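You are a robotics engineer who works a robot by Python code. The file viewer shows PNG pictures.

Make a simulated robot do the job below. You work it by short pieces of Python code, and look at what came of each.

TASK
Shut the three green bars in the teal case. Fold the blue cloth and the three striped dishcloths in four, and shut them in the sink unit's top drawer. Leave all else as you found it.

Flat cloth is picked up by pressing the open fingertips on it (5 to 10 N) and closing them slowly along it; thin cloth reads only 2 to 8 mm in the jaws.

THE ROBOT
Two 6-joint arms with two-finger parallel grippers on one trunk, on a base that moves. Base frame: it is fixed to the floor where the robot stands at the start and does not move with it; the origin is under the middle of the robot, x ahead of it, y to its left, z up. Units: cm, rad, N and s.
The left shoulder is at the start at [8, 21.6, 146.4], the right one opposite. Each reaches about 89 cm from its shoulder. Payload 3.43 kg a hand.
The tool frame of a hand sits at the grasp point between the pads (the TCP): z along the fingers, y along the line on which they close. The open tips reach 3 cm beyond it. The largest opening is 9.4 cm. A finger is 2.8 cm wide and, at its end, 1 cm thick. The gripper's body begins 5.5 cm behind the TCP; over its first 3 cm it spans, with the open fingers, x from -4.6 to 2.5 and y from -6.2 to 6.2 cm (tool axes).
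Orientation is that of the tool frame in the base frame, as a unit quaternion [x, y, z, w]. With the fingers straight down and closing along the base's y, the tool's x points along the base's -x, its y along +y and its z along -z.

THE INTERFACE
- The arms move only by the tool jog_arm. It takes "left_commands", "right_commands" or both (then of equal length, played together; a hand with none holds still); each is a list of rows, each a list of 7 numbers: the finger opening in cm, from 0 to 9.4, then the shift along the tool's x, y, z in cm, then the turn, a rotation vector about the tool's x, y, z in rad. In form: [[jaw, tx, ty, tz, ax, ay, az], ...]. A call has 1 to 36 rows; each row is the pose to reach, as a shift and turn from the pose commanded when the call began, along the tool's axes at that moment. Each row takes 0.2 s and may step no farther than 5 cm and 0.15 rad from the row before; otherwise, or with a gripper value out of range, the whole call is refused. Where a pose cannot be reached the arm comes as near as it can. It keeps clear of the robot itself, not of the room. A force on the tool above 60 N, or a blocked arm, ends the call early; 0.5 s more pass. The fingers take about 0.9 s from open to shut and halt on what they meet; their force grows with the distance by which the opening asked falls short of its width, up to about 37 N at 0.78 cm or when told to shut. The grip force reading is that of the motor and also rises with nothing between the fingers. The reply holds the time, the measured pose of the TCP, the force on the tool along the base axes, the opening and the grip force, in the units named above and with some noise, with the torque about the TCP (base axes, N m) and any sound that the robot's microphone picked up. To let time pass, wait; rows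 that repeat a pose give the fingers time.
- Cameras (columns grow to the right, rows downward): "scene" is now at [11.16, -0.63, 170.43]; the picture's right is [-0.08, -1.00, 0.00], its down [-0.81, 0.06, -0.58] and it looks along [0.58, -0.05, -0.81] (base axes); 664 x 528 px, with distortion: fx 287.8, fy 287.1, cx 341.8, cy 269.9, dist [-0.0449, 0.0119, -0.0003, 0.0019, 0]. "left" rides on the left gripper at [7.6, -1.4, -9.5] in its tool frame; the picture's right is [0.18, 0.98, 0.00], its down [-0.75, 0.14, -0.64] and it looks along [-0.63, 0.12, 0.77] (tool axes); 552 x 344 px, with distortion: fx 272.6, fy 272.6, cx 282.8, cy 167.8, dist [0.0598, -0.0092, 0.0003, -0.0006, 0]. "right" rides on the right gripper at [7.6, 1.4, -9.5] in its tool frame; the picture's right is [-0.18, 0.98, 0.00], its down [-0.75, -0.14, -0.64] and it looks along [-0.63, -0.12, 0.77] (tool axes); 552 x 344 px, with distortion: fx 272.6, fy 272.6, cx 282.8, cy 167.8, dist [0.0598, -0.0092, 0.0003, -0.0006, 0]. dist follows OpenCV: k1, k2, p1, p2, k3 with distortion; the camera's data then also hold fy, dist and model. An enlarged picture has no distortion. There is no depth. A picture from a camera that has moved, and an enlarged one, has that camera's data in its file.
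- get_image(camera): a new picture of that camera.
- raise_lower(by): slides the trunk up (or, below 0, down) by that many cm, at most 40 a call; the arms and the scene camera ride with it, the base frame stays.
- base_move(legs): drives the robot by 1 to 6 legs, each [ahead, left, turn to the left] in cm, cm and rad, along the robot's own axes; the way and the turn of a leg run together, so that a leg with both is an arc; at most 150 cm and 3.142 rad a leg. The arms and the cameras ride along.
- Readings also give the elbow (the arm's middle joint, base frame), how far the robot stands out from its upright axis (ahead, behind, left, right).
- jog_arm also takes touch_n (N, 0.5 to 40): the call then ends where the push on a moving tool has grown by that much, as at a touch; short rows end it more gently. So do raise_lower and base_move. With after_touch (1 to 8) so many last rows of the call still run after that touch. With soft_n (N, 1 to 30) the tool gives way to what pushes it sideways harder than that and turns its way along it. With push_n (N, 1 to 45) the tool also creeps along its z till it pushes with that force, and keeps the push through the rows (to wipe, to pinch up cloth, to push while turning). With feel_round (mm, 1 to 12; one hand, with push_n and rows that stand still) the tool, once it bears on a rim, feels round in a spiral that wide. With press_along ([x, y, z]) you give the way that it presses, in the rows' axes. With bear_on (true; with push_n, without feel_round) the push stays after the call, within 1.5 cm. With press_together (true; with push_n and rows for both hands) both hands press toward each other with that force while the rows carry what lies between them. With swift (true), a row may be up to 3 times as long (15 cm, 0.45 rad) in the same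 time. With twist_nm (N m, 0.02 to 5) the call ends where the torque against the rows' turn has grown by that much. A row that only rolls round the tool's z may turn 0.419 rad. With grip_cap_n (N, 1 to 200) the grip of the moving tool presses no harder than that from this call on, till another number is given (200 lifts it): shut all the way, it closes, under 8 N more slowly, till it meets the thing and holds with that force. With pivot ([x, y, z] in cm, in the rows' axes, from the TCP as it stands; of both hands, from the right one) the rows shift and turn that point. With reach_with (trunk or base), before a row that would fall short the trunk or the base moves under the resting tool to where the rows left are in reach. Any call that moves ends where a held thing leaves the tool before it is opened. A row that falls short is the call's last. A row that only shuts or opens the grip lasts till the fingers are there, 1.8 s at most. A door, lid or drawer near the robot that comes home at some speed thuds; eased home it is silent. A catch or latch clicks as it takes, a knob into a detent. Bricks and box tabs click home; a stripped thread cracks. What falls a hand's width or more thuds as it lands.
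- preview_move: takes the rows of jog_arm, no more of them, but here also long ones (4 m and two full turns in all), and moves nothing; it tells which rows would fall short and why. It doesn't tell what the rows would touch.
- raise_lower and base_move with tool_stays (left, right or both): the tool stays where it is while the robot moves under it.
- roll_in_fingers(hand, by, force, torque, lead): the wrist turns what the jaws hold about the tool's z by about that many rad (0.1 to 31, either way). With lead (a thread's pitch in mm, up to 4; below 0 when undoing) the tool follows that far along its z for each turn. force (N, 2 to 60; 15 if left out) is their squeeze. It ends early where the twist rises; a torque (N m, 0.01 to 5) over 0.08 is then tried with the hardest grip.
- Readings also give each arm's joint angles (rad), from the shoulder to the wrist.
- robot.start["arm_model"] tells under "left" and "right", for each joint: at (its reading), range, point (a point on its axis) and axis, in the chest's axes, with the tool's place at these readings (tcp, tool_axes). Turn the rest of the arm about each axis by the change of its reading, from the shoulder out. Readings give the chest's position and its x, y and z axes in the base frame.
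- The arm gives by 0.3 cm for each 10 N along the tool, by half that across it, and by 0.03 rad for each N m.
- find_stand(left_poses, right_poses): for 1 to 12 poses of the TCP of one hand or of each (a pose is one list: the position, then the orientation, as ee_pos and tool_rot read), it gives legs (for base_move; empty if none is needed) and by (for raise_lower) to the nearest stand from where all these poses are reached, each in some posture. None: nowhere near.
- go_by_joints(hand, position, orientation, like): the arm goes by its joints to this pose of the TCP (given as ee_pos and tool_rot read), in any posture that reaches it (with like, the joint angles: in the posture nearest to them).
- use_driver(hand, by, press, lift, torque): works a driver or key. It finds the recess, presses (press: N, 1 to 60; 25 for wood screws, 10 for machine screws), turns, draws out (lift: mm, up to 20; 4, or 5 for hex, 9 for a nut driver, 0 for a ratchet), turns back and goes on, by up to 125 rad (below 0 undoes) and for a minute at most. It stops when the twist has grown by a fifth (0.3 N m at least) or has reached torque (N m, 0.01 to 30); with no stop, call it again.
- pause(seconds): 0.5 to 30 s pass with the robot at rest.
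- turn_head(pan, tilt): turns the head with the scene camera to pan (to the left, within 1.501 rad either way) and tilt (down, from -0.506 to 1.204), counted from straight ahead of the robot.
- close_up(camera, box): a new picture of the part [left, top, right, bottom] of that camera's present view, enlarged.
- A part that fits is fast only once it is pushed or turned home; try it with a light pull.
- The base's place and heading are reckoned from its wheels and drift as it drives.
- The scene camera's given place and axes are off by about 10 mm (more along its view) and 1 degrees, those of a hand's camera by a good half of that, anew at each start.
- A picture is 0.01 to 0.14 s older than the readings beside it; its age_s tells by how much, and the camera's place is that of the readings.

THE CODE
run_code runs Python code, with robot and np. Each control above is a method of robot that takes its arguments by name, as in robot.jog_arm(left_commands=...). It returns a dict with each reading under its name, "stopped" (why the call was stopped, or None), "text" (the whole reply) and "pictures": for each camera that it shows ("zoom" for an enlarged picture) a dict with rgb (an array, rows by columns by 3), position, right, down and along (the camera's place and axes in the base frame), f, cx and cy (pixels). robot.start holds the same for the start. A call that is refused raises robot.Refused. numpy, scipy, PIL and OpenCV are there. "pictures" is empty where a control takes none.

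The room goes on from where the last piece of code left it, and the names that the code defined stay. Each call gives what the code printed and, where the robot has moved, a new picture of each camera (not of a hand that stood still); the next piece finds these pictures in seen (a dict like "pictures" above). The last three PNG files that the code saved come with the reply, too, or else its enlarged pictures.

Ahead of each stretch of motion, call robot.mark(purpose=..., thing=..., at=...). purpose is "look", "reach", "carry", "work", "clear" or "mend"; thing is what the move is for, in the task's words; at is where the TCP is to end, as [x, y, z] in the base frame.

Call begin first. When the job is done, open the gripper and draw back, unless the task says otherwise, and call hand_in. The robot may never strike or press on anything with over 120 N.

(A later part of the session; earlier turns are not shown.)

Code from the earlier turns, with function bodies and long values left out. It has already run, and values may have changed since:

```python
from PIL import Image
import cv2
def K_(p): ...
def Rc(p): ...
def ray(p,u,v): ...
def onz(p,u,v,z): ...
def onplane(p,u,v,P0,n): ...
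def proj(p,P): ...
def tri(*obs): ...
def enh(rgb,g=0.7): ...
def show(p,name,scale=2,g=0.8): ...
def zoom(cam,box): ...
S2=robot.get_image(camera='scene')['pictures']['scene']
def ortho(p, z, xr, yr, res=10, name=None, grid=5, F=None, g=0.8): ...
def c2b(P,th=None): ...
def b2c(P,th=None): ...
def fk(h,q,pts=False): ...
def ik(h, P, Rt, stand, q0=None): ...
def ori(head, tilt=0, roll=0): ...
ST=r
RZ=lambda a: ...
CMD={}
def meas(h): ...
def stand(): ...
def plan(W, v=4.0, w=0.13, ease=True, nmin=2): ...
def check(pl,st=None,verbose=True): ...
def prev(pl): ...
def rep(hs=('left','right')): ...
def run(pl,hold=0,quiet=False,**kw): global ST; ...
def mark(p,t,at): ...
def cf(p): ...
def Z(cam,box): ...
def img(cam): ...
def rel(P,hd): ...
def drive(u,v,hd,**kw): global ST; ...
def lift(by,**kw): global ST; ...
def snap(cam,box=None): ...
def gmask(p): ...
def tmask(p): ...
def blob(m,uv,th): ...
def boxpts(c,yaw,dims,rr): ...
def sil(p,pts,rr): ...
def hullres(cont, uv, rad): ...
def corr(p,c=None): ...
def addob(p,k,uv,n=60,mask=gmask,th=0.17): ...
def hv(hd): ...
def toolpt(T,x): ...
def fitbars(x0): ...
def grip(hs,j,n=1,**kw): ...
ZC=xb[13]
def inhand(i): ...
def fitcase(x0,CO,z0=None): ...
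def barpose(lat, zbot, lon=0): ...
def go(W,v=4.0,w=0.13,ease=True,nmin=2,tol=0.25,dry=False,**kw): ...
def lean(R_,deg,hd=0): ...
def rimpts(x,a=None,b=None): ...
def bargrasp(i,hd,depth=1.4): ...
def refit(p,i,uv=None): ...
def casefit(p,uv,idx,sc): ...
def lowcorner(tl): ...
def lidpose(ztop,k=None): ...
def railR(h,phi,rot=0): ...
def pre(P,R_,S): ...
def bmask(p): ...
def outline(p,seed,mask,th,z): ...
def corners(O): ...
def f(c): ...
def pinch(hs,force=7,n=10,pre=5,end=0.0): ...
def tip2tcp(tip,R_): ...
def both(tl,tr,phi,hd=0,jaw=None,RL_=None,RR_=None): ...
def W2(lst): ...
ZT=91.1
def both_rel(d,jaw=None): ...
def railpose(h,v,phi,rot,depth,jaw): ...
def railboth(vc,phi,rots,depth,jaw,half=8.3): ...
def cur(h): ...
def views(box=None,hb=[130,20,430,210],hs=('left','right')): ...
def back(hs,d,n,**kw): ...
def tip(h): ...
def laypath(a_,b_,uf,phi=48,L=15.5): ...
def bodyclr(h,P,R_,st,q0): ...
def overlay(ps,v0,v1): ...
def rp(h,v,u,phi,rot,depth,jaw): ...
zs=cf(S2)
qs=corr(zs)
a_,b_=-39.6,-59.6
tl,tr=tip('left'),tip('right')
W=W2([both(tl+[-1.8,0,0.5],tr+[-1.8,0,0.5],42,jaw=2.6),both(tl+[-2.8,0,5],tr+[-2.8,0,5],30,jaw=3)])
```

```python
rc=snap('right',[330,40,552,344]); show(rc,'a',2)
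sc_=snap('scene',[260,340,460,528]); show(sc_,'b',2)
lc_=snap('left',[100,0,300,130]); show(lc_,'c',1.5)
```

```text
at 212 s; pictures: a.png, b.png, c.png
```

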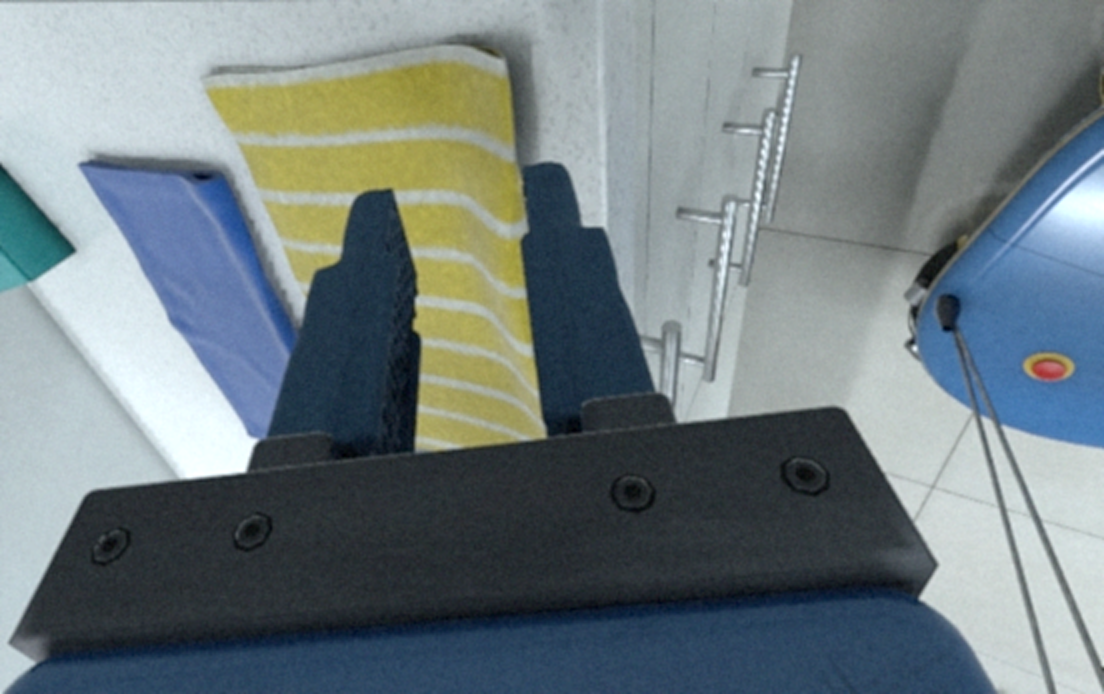

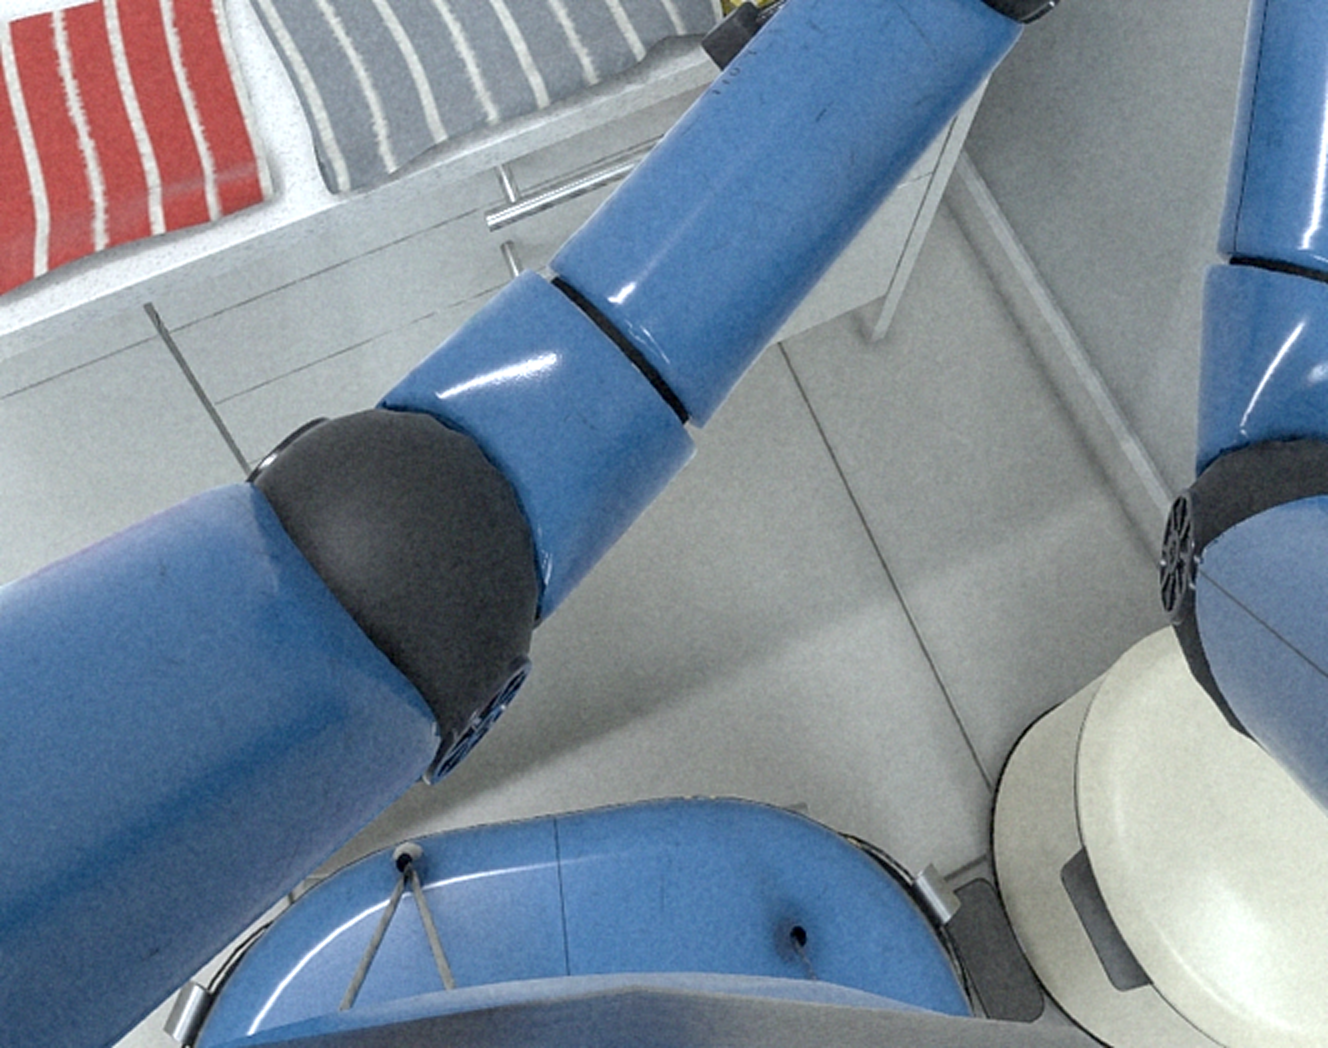

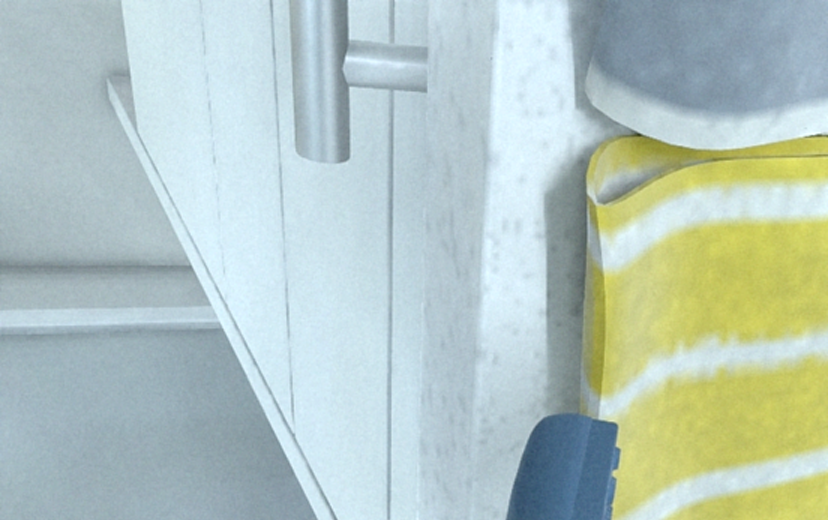

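```python
qr,qs,ql=corr(rc),corr(sc_),corr(lc_)
st=stand(); torob=lambda X:(np.array(X)-[st[0],st[1],0])@RZ(st[2])
A,e=tri((qr,948/2,310/2),(qs,404/2,862/2)); print('anchor',A,torob(A),e)
def planeof(q,a,b):
    o,r1=ray(q,*a);o,r2=ray(q,*b); n=np.cross(r1,r2); return n/np.linalg.norm(n)
for ra in ((1050,690),(1100,675)):
    for sa_ in ((347,1005),(449,985)):
        d=np.cross(planeof(qr,(955/2,330/2),(ra[0]/2,ra[1]/2)),planeof(qs,(407/2,870/2),(sa_[0]/2,sa_[1]/2))); d/=d[2]
        print(ra,sa_,'at z=75',torob(A+d*(75-A[2])),'z=87',torob(A+d*(87-A[2])))
HRe,e=tri((qr,671/2,328/2),(ql,323/1.5,158/1.5)); print('handle right end',HRe,e)
print('handle left end',onz(qs,490/2,221/2,HRe[2]))
print('counter edge',onz(qr,603/2,100/2,ZC),onz(ql,495/1.5,100/1.5,ZC),onz(qs,100/2,293/2,ZC),onz(qs,600/2,105/2,ZC))
print('drawer seam left top',onplane(qs,149/2,305/2,[70.8,0,0],[1,0,0]),onplane(qs,167/2,334/2,[70.8,0,0],[1,0,0]))
print('post base', onz(qs,499/2,166/2,HRe[2]))
```

```text
anchor [45.008 -3.636 28.627] [22.239 10.551 28.627] [0.33, 0.33]
(1050, 690) (347, 1005) at z=75 [13.007 10.692 75.   ] z=87 [10.618 10.729 87.   ]
(1050, 690) (449, 985) at z=75 [16.796  6.101 75.   ] z=87 [15.388  4.95  87.   ]
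(1100, 675) (347, 1005) at z=75 [-3.863 21.756 75.   ] z=87 [-10.617  24.655  87.   ]
(1100, 675) (449, 985) at z=75 [13.131  4.636 75.   ] z=87 [10.774  3.105 87.   ]
handle right end [ 66.412 -40.667  80.563] [0.13, 0.13]
handle left end [ 66.56  -20.757  80.563]
counter edge [ 65.935 -59.795  90.816] [ 66.433 -36.453  90.816] [67.009  0.069 90.816] [ 66.251 -27.682  90.816]
drawer seam left top [70.8   -0.656 78.061] [70.8   -0.714 72.951]
post base [ 69.494 -22.475  80.563]
at 212 s; pictures: none, as the robot has not moved
```

```python
HD=np.array([66.47,-33.5,80.6]); eU=hv(-0.85)
def hpose(s,phi,depth,jaw,v=None):
    R_=lean(ori(90-0.85,0),phi,-0.85); H=HD-s*eU
    if v is not None: H=H+[0,v-HD[1],0]
    return (H+(depth-3)*R_[:,2],R_,jaw)
q0=ST['right_joint angles']
for v in(-29,-33.5):
  for s,phi in((0,50),(8,44),(16,36),(22,29),(27,24),(27,15)):
    P,R_,_=hpose(s,phi,1.3,0,v); qq,e,pp=ik('right',P,R_,stand(),q0); q0=qq; print(v,s,phi,qq,round(e,2),'elbow in robot axes',torob(pp[3]))
```

```text
-29 0 50 [-0.348 -0.127  0.     1.322 -0.184 -0.328 -1.347] 0.0 elbow in robot axes [  7.106 -21.882 109.987]
-29 8 44 [-0.371 -0.317  0.     1.542 -0.156 -0.465 -1.358] 0.0 elbow in robot axes [  0.738 -24.385 110.812]
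-29 16 36 [-0.408 -0.481  0.     1.714 -0.14  -0.615 -1.344] 0.0 elbow in robot axes [ -4.39  -26.918 112.558]
-29 22 29 [-0.452 -0.589  0.     1.816 -0.131 -0.732 -1.313] 0.0 elbow in robot axes [ -7.355 -29.018 114.208]
-29 27 24 [-0.523 -0.678  0.     1.877 -0.142 -0.798 -1.24 ] 0.0 elbow in robot axes [ -9.213 -31.473 115.849]
-29 27 15 [-0.452 -0.612  0.     1.895 -0.055 -1.026 -1.367] 0.0 elbow in robot axes [ -8.016 -29.332 114.606]
-33.5 0 50 [-0.182 -0.125  0.     1.319  0.21  -0.331 -1.826] 0.0 elbow in robot axes [  7.155 -21.718 109.985]
-33.5 8 44 [-0.155 -0.314  0.     1.54   0.178 -0.468 -1.813] 0.0 elbow in robot axes [  0.392 -22.754 110.792]
-33.5 16 36 [-0.113 -0.478  0.     1.713  0.159 -0.619 -1.829] 0.0 elbow in robot axes [ -5.319 -23.079 112.52 ]
-33.5 22 29 [-0.064 -0.586  0.     1.814  0.149 -0.737 -1.863] 0.0 elbow in robot axes [ -8.936 -22.644 114.154]
-33.5 27 24 [ 0.015 -0.674  0.     1.876  0.16  -0.805 -1.944] 0.0 elbow in robot axes [-11.752 -21.271 115.776]
-33.5 27 15 [-0.064 -0.608  0.     1.893  0.062 -1.029 -1.802] 0.0 elbow in robot axes [ -9.664 -22.698 114.548]
at 212 s; pictures: none, as the robot has not moved
```

```python
HD=np.array([66.47,-32.5,80.6])
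W={'right':[([59,-50,96],lean(ori(90,0),38),3.4),([56.5,-36,88],lean(ori(90,0),48),3.4),hpose(0,50,-2.5,3.4)],
   'left':[([68,-22,106],lean(ori(-62,0),30,0),4),([69,-4,107],lean(ori(-25,0),22,0),5.5),([70,3,106],ori(0,18),6)]}
mark('reach','top drawer',hpose(0,50,1.2,0)[0])
go(W,v=4)
vs=views([300,330,440,450],None,hs=('right',))
im=cv2.resize(enh(vs[0]['rgb']),None,fx=2,fy=2)
for u,v in proj(corr(vs[0]),[HD+[0,v,0] for v in np.arange(-8.2,12,1.)]): cv2.circle(im,(int(u*2),int(v*2)),2,(255,0,0),-1)
Image.fromarray(im).save('right.png')
```

```text
right P [ 62.214 -32.468  84.02 ] z [ 0.771 -0.017 -0.637] F [-4.023  5.467  1.9  ] open 3.27 grip 0.0 q [-0.215 -0.237  0.     1.497  0.101 -0.384 -1.702]
left P [ 69.967   2.999 106.13 ] z [ 0.311  0.002 -0.95 ] F [ 3.372 -2.435  2.1  ] open 6.0 grip 0.0 q [ 0.016 -0.038  0.     2.234 -0.091 -1.89   0.227]
stand [ 20.679  -7.486  -0.285 146.4  ] stopped: None t 215.6 []
at 216 s; pictures: scene, right, left, a.png, right.png
```

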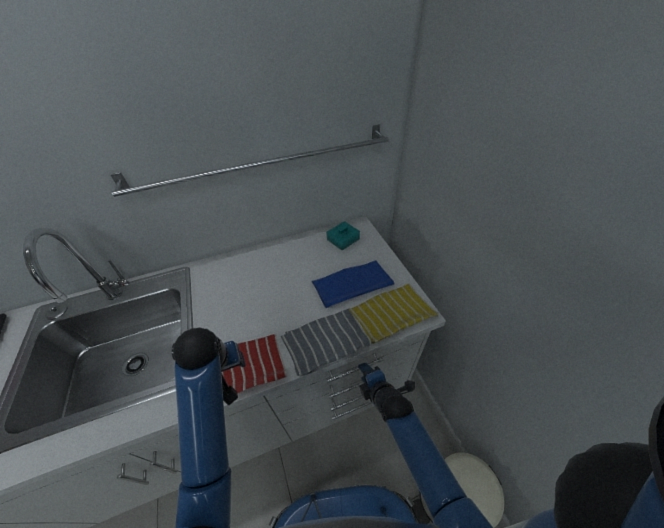

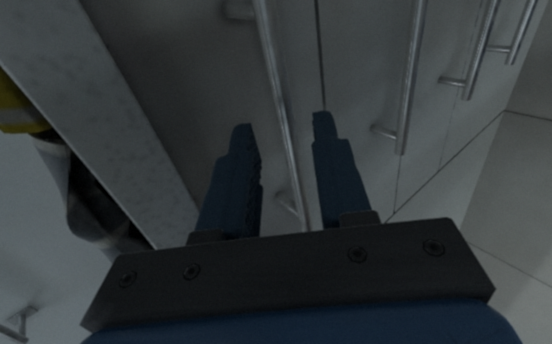

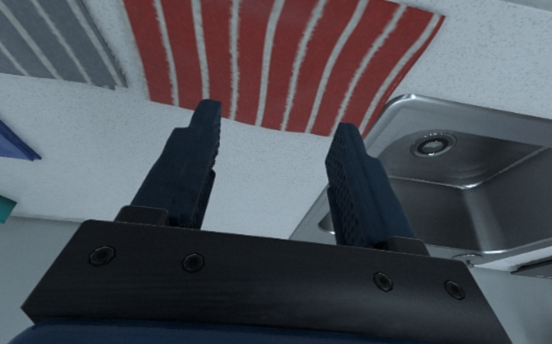

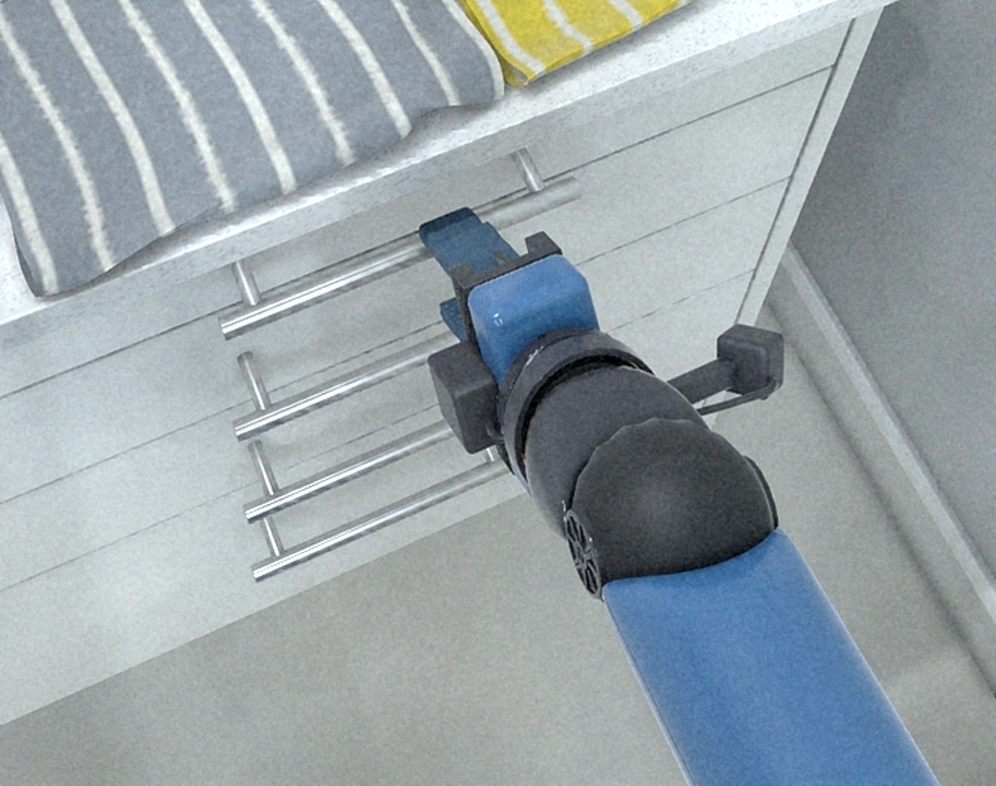

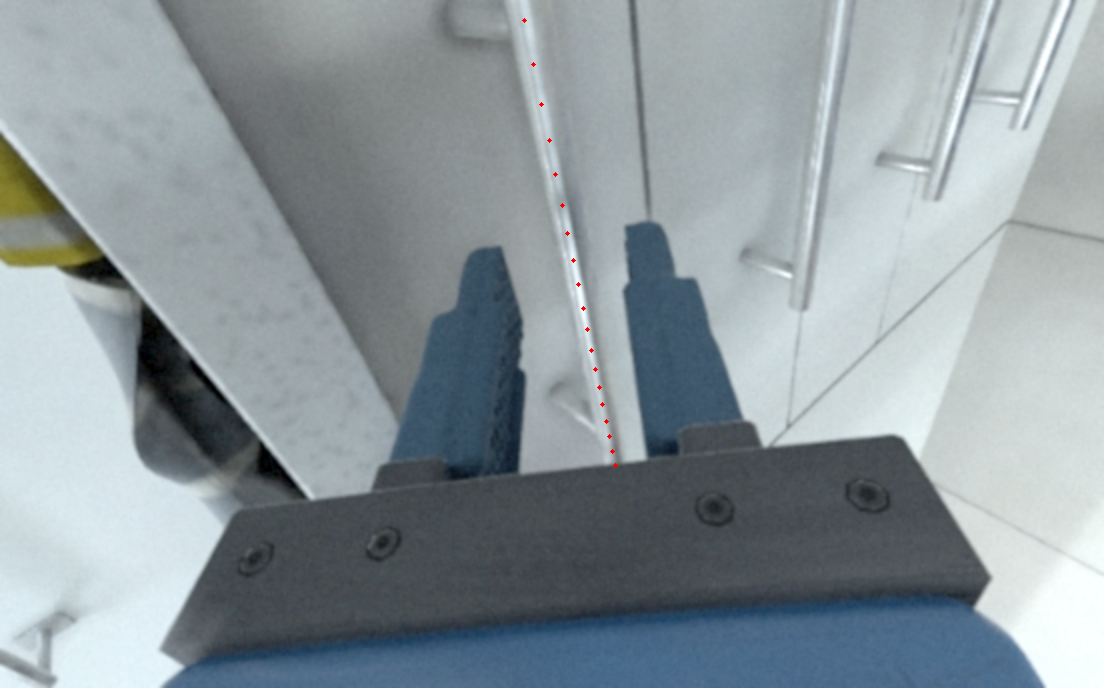

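```python
go({'right':[hpose(0,50,1.3,2.8)]},v=1.4,quiet=True)
grip('right',0,grip_cap_n=22)
mark('work','top drawer',hpose(27,22,1.3,0)[0])
go({'right':[hpose(3,48.5,1.3,0)]},v=0.8,touch_n=32)
print([l for l in ST['text'].split('\n') if 'right' in l][:6])
```

```text
right P [ 65.204 -32.559  81.57 ] z [ 0.769 -0.014 -0.639] F [-3.727  5.422  1.5  ] open 1.17 grip 23.4 q [-0.218 -0.127  0.     1.314  0.115 -0.312 -1.712]
stand [ 20.729  -7.493  -0.285 146.39 ] stopped: None t 218.2 []
right P [ 62.522 -32.505  81.6  ] z [ 0.759 -0.015 -0.651] F [2.444 2.764 2.6  ] open 1.17 grip 23.0 q [-0.213 -0.197  0.     1.391  0.12  -0.335 -1.719]
stand [ 20.802  -7.474  -0.285 146.4  ] stopped: None t 220.1 []
['right_ee_pos: [66.7, -22.73, 81.6]', 'right_tool_rot: [0.683, -0.599, 0.275, -0.314]', 'right_contact_force: [2.0, 3.1, 2.6]', 'right_ft_torque: [-0.15, 0.0, -0.28]', 'right_opening: 1.17', 'right_finger_force: 23.0']
at 220 s; pictures: scene, right
```

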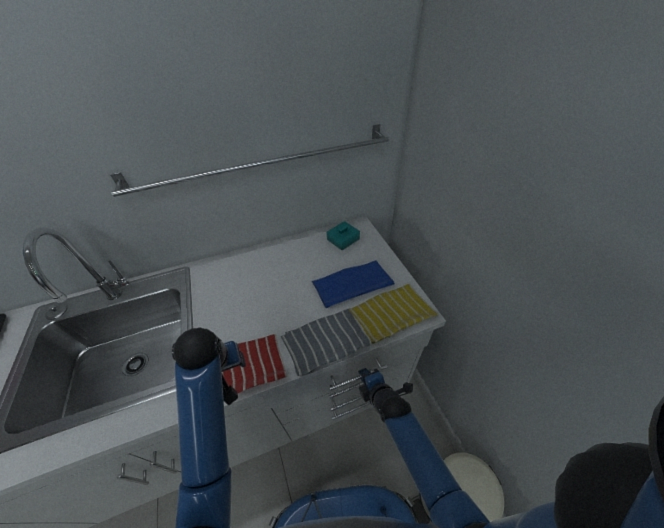

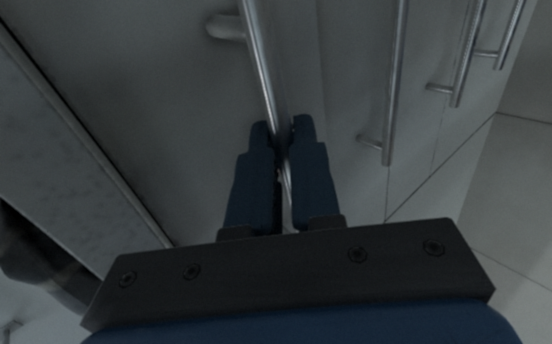

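```python
go({'right':[hpose(10,43,1.3,0),hpose(19,34,1.3,0),hpose(28,25,1.3,0)]},v=1.7)
sd=snap('scene',[230,300,490,510]); show(sd,'a',2)
```

```text
right P [ 37.557 -32.044  82.26 ] z [ 0.416  0.001 -0.909] F [-0.058  7.595 -9.5  ] open 1.17 grip 22.9 q [-0.042 -0.716  0.     1.888  0.148 -0.761 -1.883]
stand [ 20.807  -7.445  -0.285 146.4  ] stopped: None t 223.9 []
at 224 s; pictures: scene, right, a.png
```

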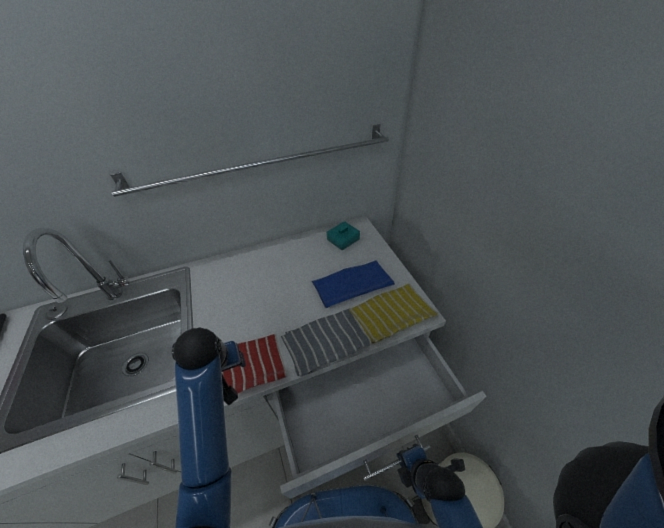

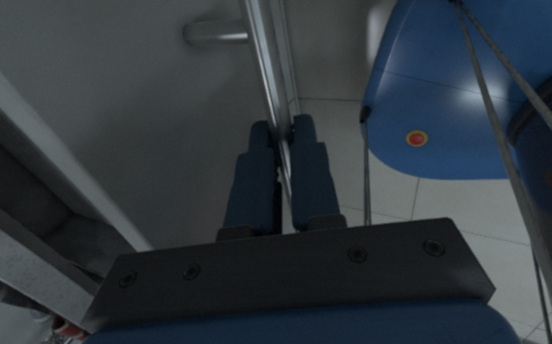

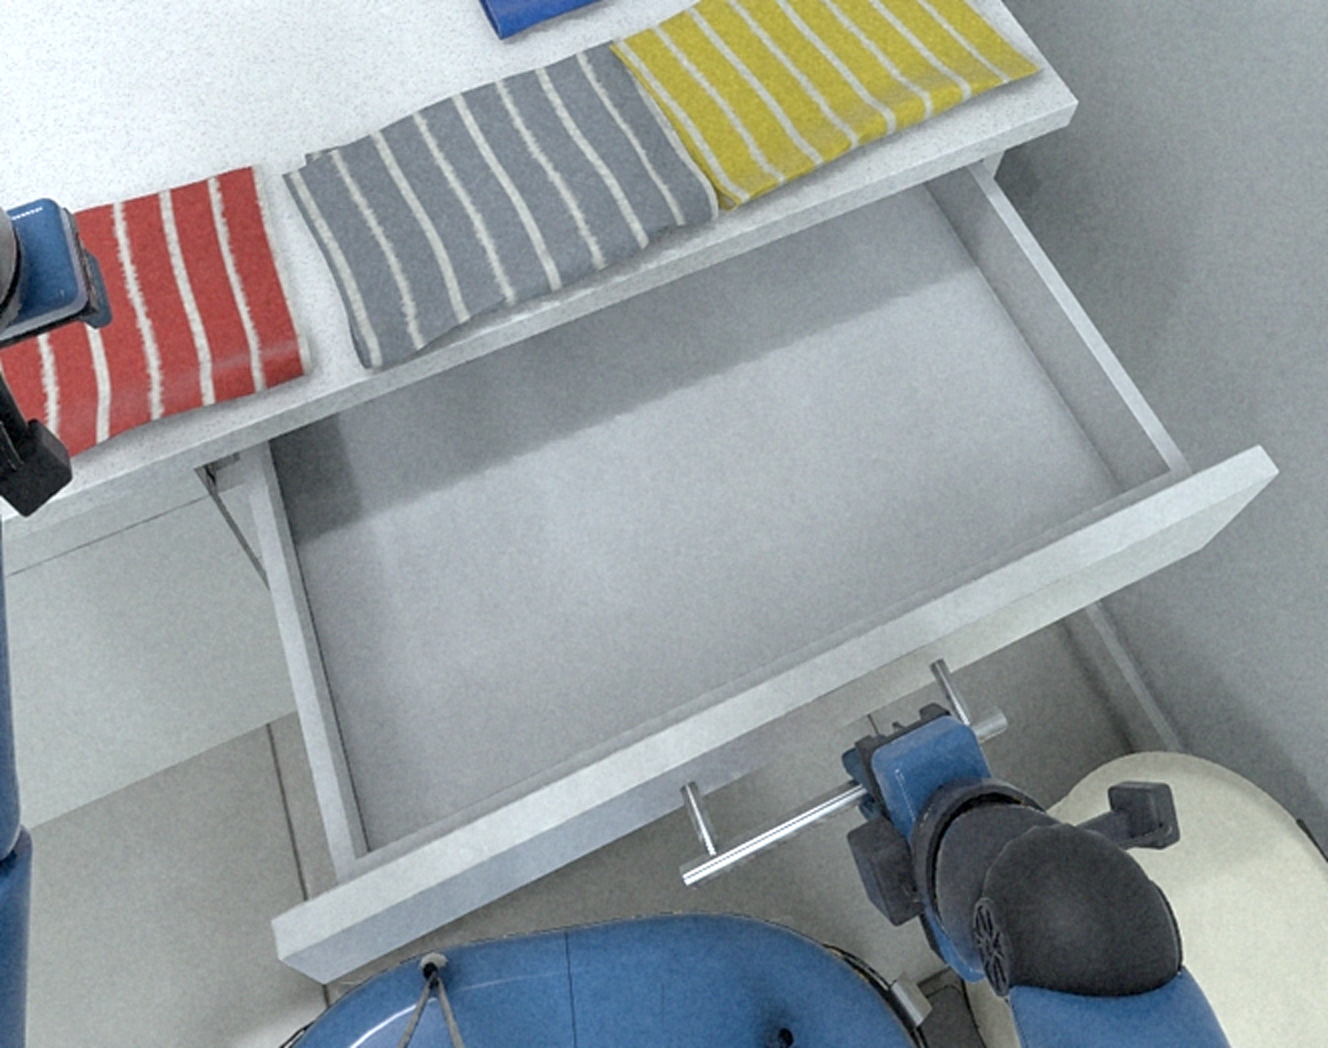

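```python
q=corr(sd); U=lambda u,v,z: onz(q,u/2,v/2,z)
for z in (85,86,87): print('front',z,U(272,920,z)[:2],U(1258,446,z)[:2],U(277,957,z)[:2],U(1279,470,z)[:2])
for z in (80,82,84): print('walls',z,U(268,441,z)[:2],U(356,855,z)[:2],U(970,165,z)[:2],U(1172,472,z)[:2])
for z in (73,74.5,76,77.5): print('floor',z,U(925,183,z)[:2],U(1122,490,z)[:2],U(368,850,z)[:2],U(280,470,z)[:2])
sc2=snap('scene',[190,250,450,420]); ortho(corr(sc2),ZC+0.3,(62,104),(-66,18),14,'a',grid=2)
```

```text
front 85 [44.821  0.032] [ 43.774 -61.31 ] [43.308  0.17 ] [ 42.161 -61.485]
front 86 [44.668 -0.099] [ 43.633 -60.732] [43.172  0.037] [ 42.039 -60.905]
front 87 [44.515 -0.23 ] [ 43.492 -60.154] [43.036 -0.096] [ 41.916 -60.325]
walls 80 [69.933 -5.308] [46.546 -4.21 ] [ 69.111 -58.763] [ 45.352 -58.021]
walls 82 [69.094 -5.439] [46.219 -4.365] [ 68.29  -57.726] [ 45.05  -57.001]
walls 84 [68.255 -5.571] [45.891 -4.521] [ 67.469 -56.69 ] [ 44.749 -55.98 ]
floor 73 [ 72.024 -58.173] [ 46.788 -57.68 ] [47.648 -4.38 ] [70.622 -5.12 ]
floor 74.5 [ 71.408 -57.459] [ 46.556 -56.974] [47.403 -4.486] [70.027 -5.215]
floor 76 [ 70.792 -56.746] [ 46.325 -56.268] [47.158 -4.592] [69.432 -5.309]
floor 77.5 [ 70.176 -56.033] [ 46.093 -55.562] [46.913 -4.698] [68.838 -5.404]
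at 224 s; pictures: a.png
```

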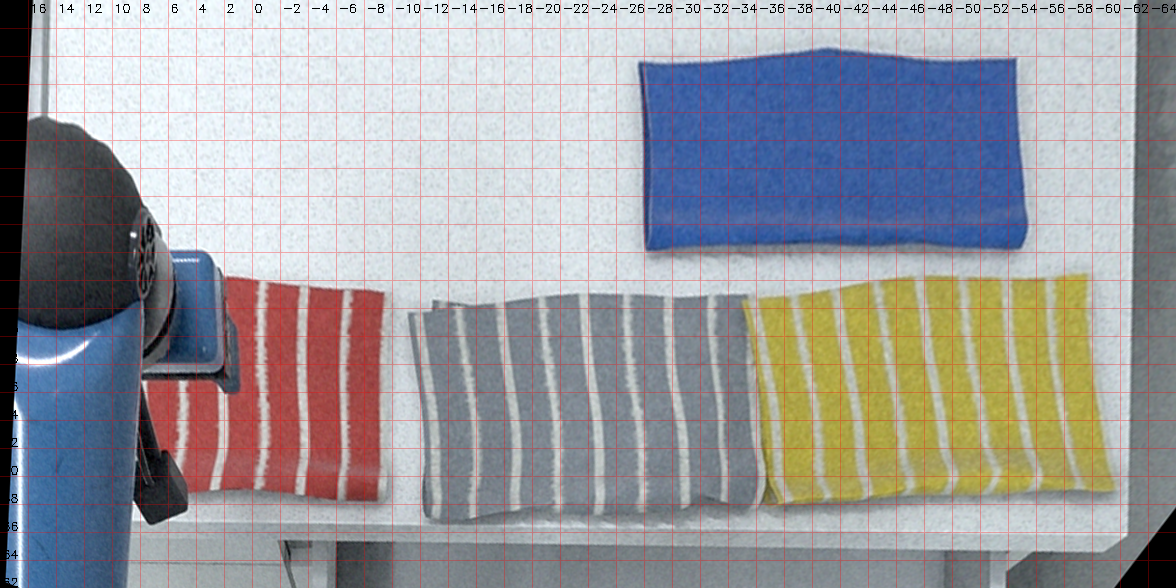

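```python
ZF=76.2+0.28; UD=56.6
def one(tp,phi,side,hd=0,fw=0,jaw=None):
    # side=+1: fingers lean toward the left, the hand draws to the right
    R_=lean(lean(ori(hd,0),fw,hd),phi,hd+90*side); return (tip2tcp(tp,R_),R_,jaw)
def liftpath(c,hd,vend,side,Lh):
    return [one([c[0],c[1],ZT+5],0,side,hd),one([c[0]-1.5,c[1],ZT+Lh+2],3,side,hd),one([64,(c[1]+vend)/2,ZT+Lh+2.5],8,side,hd/2-0.5),one([UD,vend,ZT+Lh-3],12,side,-1)]
def laydraw(vend,side,Lh,phi=42):
    return [one([UD,vend,ZF+Lh+0.8],22,side,-1),one([UD,vend-side*Lh*0.3,ZF+Lh*0.75],28,side,-1),one([UD,vend-side*Lh*0.7,ZF+Lh*0.4],36,side,-1),one([UD,vend-side*(Lh+0.3),ZF+1.9],phi,side,-1)]
for st in ((20.7,-7.5,0.08,146.4),(20.7,-7.5,0.08,150.5),(20.7,-7.5,0.0,150.5),(20.7,-7.5,-0.1,150.5)):
  print(st)
  for n,c,vend,side in (('red',(76,2.5),-6,1),('yellow',(76,-47.5),-18.3,1),('grey',(75,-23.5),-30.7,1),('blue',(93,-41),-55.5,-1)):
    q0=np.array([0,0.4,0,1.4,0,-1.7,0]);o=[]
    for P,R_,_ in [one([c[0],c[1],ZT],0,side)]+liftpath(c,0,vend,side,9)+laydraw(vend,side,9):
        q0,e,pp=ik('right',P,R_,st,q0); o.append('%.1f/%.2f'%(e,q0[5]))
    print(' ',n,o)
```

```text
(20.7, -7.5, 0.08, 146.4)
  red ['0.0/-1.57', '0.0/-1.73', '0.0/-1.91', '0.8/-2.01', '0.0/-1.88', '0.0/-1.44', '0.0/-1.34', '0.0/-1.32', '0.0/-1.37']
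  yellow ['0.0/-1.69', '0.0/-1.84', '0.8/-2.01', '3.5/-2.01', '0.0/-1.95', '0.0/-1.58', '0.0/-1.55', '0.0/-1.58', '0.0/-1.63']
  grey ['0.0/-1.76', '0.0/-1.91', '1.7/-2.01', '3.1/-2.01', '0.6/-2.01', '0.0/-1.76', '0.0/-1.75', '0.0/-1.74', '0.0/-1.73']
  blue ['2.2/-1.14', '0.7/-1.26', '0.0/-1.66', '1.7/-2.01', '0.0/-1.86', '0.0/-1.41', '0.0/-1.30', '0.0/-1.24', '0.0/-1.28']
(20.7, -7.5, 0.08, 150.5)
  red ['0.0/-1.41', '0.0/-1.60', '0.0/-1.80', '0.0/-1.93', '0.0/-1.75', '0.0/-1.32', '0.0/-1.23', '0.0/-1.21', '0.0/-1.27']
  yellow ['0.0/-1.56', '0.0/-1.72', '0.0/-1.93', '1.3/-2.01', '0.0/-1.82', '0.0/-1.47', '0.0/-1.44', '0.0/-1.46', '0.0/-1.50']
  grey ['0.0/-1.63', '0.0/-1.78', '0.0/-1.97', '0.9/-2.01', '0.0/-1.91', '0.0/-1.64', '0.0/-1.62', '0.0/-1.61', '0.0/-1.55']
  blue ['3.7/-1.04', '1.9/-1.16', '0.0/-1.51', '0.0/-1.97', '0.0/-1.74', '0.0/-1.29', '0.0/-1.18', '0.0/-1.13', '0.0/-1.17']
(20.7, -7.5, 0.0, 150.5)
  red ['0.0/-1.32', '0.0/-1.54', '0.0/-1.76', '0.0/-1.91', '0.0/-1.75', '0.0/-1.32', '0.0/-1.23', '0.0/-1.20', '0.0/-1.25']
  yellow ['0.0/-1.53', '0.0/-1.70', '0.0/-1.91', '1.1/-2.01', '0.0/-1.82', '0.0/-1.46', '0.0/-1.43', '0.0/-1.44', '0.0/-1.47']
  grey ['0.0/-1.60', '0.0/-1.76', '0.0/-1.95', '0.8/-2.01', '0.0/-1.91', '0.0/-1.63', '0.0/-1.61', '0.0/-1.58', '0.0/-1.52']
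  blue ['4.8/-1.01', '2.9/-1.14', '0.0/-1.30', '15.9/-1.61', '16.0/-1.44', '11.6/-1.05', '10.0/-0.99', '7.3/-1.00', '5.1/-1.05']
(20.7, -7.5, -0.1, 150.5)
  red ['0.6/-1.12', '0.0/-1.44', '0.0/-1.70', '0.0/-1.89', '0.0/-1.75', '0.0/-1.33', '0.0/-1.23', '0.0/-1.19', '0.0/-1.22']
  yellow ['0.0/-1.49', '0.0/-1.66', '0.0/-1.88', '0.8/-2.01', '0.0/-1.82', '0.0/-1.46', '0.0/-1.42', '0.0/-1.42', '0.0/-1.43']
  grey ['0.0/-1.57', '0.0/-1.73', '0.0/-1.92', '0.5/-2.01', '0.0/-1.90', '0.0/-1.61', '0.0/-1.58', '0.0/-1.55', '0.0/-1.46']
  blue ['6.1/-0.98', '4.3/-1.10', '1.4/-1.26', '14.9/-1.59', '15.2/-1.43', '10.7/-1.05', '9.1/-0.99', '6.4/-1.00', '4.3/-1.04']
at 224 s; pictures: none, as the robot has not moved
```

```python
CMD.clear()
mark('clear','top drawer',hpose(28,25,-5,3)[0])
grip('right',2.8,grip_cap_n=200,quiet=True); CMD.clear()
SD=(20.7,-7.5,0.06)
pR=pre([75.5,2.0,99.5],ori(0,0),SD); print(pR[0])
P0,R0=cur('right')
W={'right':[(P0-4.5*R0[:,2],None,3),([41,-30,98],lean(ori(62,0),20),5),([62,-24,102],lean(ori(10,0),8),7),(pR[0],pR[1],7)]}
_=go(W,v=4,dry=True)
```

```text
[ 75.498 -17.112  99.5  ]
right n 21 err 0.00 row 6 wrist min -1.92 max -0.78 elbow 1.17..2.41 q end [-0.531  0.579  0.     1.167  0.    -1.746  0.591]
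right rows 21 ik err 0.00 max dq 0.27 q end [-0.531  0.579  0.     1.167  0.    -1.746  0.591] elbow [ 44.541 -24.865 118.107] arm low over counter 119.1 cam low 91.6
every row is in reach
at 225 s; pictures: scene, right
```

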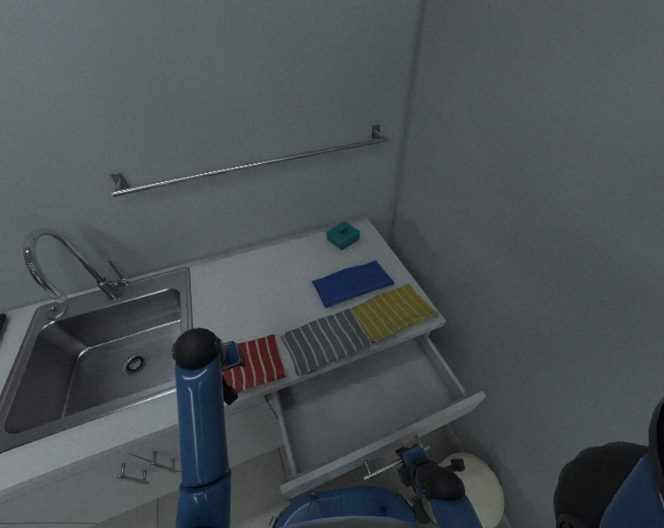

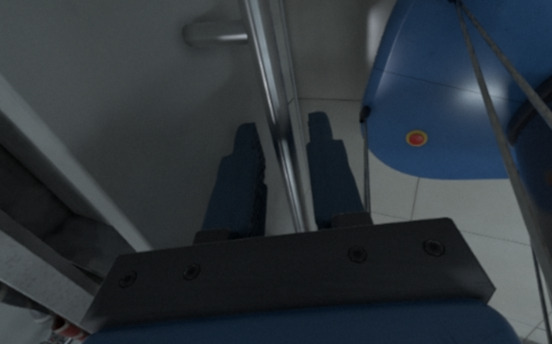

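```python
mark('reach','red striped dishcloth',[75.5,2.0,94.5])
go(W,v=4,quiet=True)
drive(*SD)
hr=snap('right'); show(hr,'right',2)
Sx=snap('scene'); sc2=snap('scene',[260,260,540,500]); show(sc2,'b',1.5); ortho(corr(sc2),ZC+0.3,(62,104),(-66,18),14,'a',grid=2)
```

```text
left P [ 63.55   19.057 106.09 ] z [ 0.291  0.11  -0.95 ] F [ 1.537 -0.537  1.   ] open 6.0 grip 0.1 q [ 0.016 -0.038  0.     2.232 -0.091 -1.888  0.227]
right P [75.215  2.251 99.45 ] z [ 0.003 -0.012 -1.   ] F [-2.577 -0.316 -0.3  ] open 7.08 grip 0.0 q [-0.541  0.576  0.     1.173 -0.012 -1.752  0.59 ]
stand [ 20.769  -7.56    0.061 146.39 ] stopped: None t 231.3 []
at 231 s; pictures: scene, right, left, right.png, b.png, a.png
```

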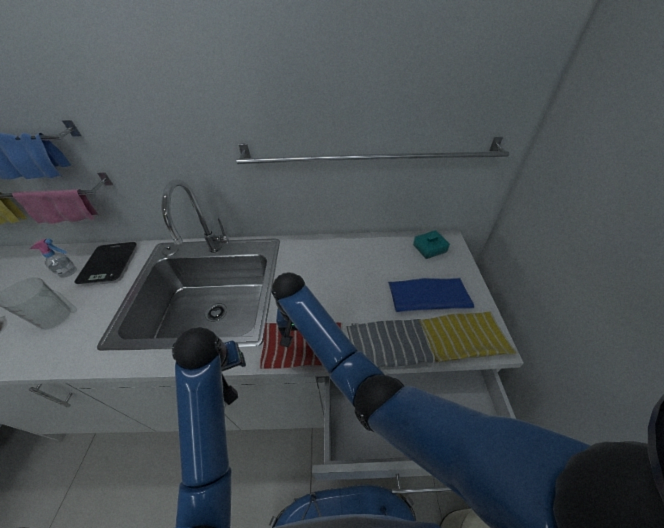

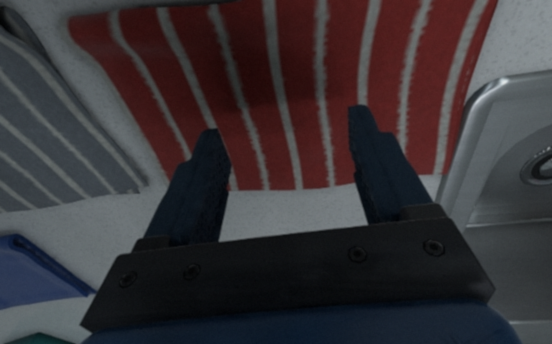

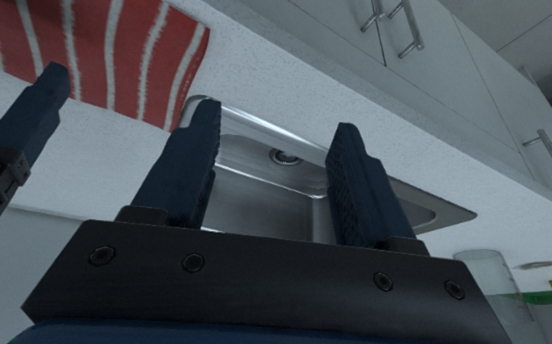

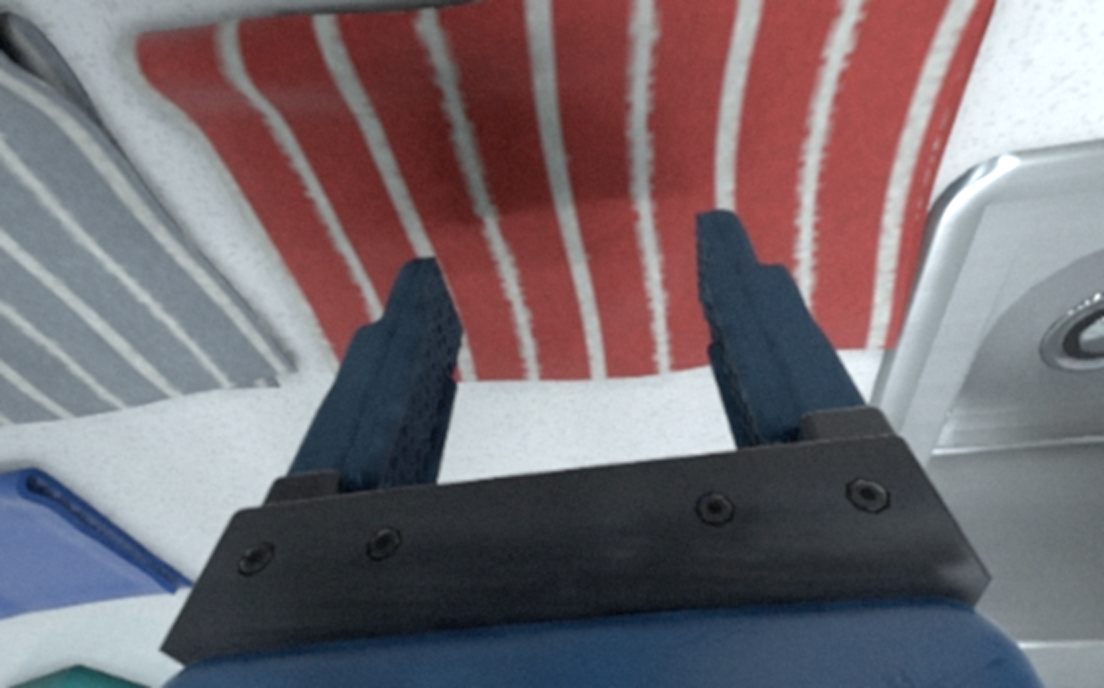

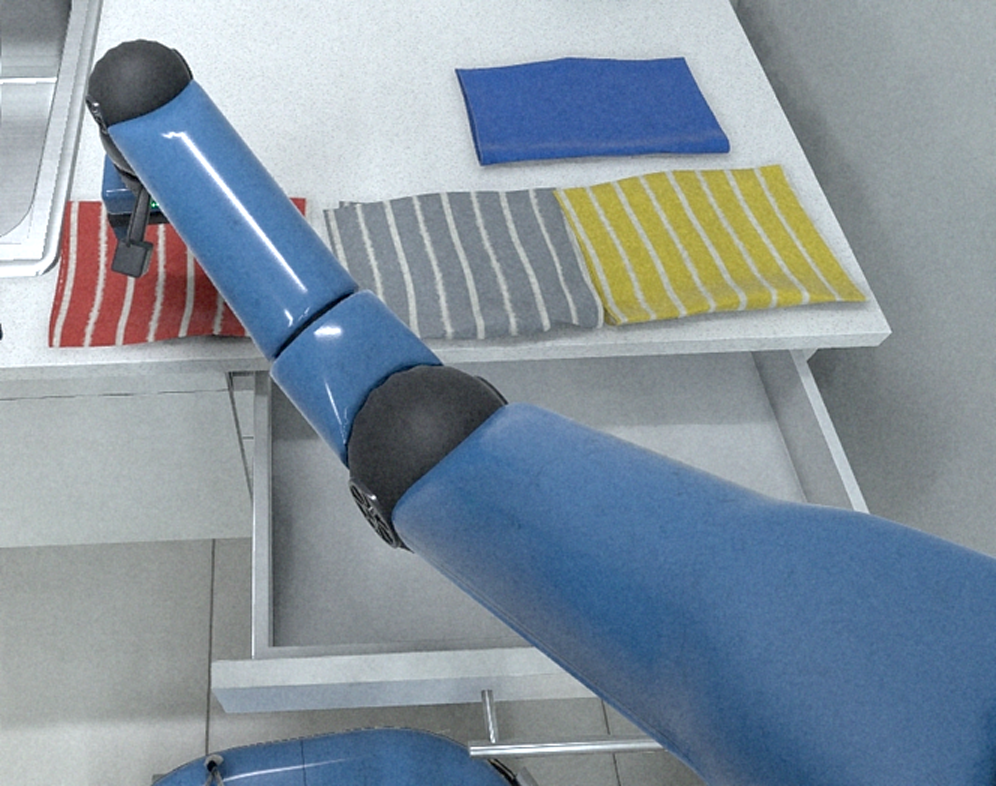

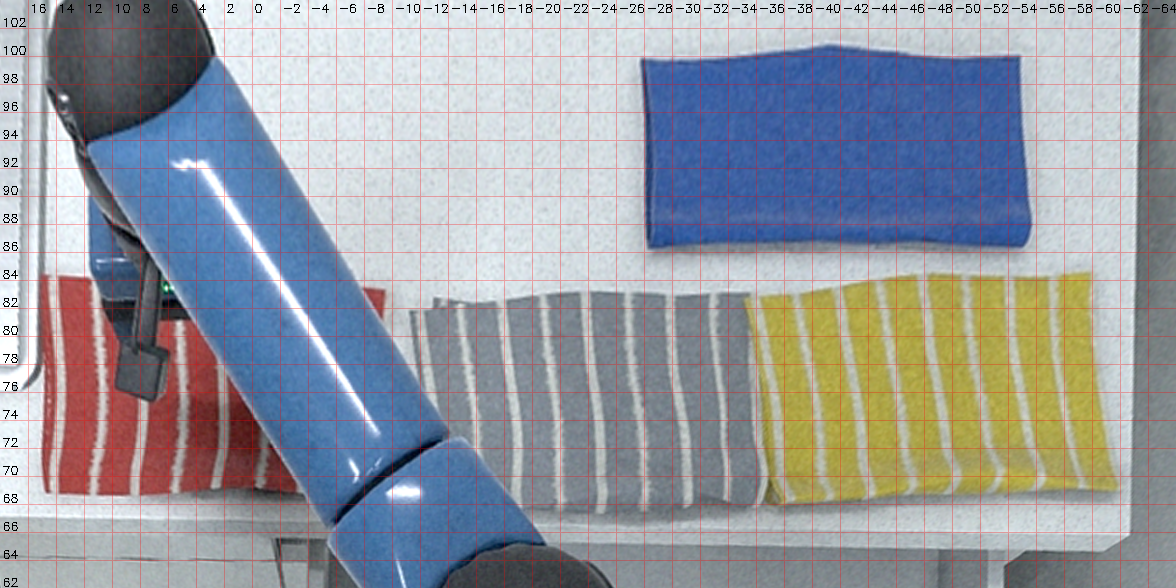

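```python
q=corr(hr); print([onz(q,u/2,v/2,ZC+0.4)[:2] for u,v in((340,372),(893,348),(598,379),(560,200),(535,2),(965,80),(230,170))])
cR=np.array([76.3,2.75,94.65])
go({'right':[(cR,ori(-1,0),7)]},v=1.6,quiet=True)
mark('work','red striped dishcloth',cR)
pinch(['right'],force=10,n=5,pre=4)
_=views([240,290,360,400],None,hs=('right',)); show(snap('left',[0,0,260,160]),'left',1.7)
```

```text
[array([82.18 , -9.689]), array([84.635, 15.021]), array([84.538,  2.036]), array([75.3  ,  1.805]), array([69.198,  2.127]), array([73.513, 14.739]), array([72.484, -9.256])]
right P [76.319  2.862 94.22 ] z [ 0.004  0.006 -1.   ] F [-3.217  0.793 10.6  ] open 0.32 grip 37.2 q [-0.532  0.627  0.     0.918  0.003 -1.539  0.609]
stand [ 20.589  -7.482   0.062 146.4  ] stopped: None t 237.3 []
at 237 s; pictures: scene, right, right.png, a.png, left.png
```

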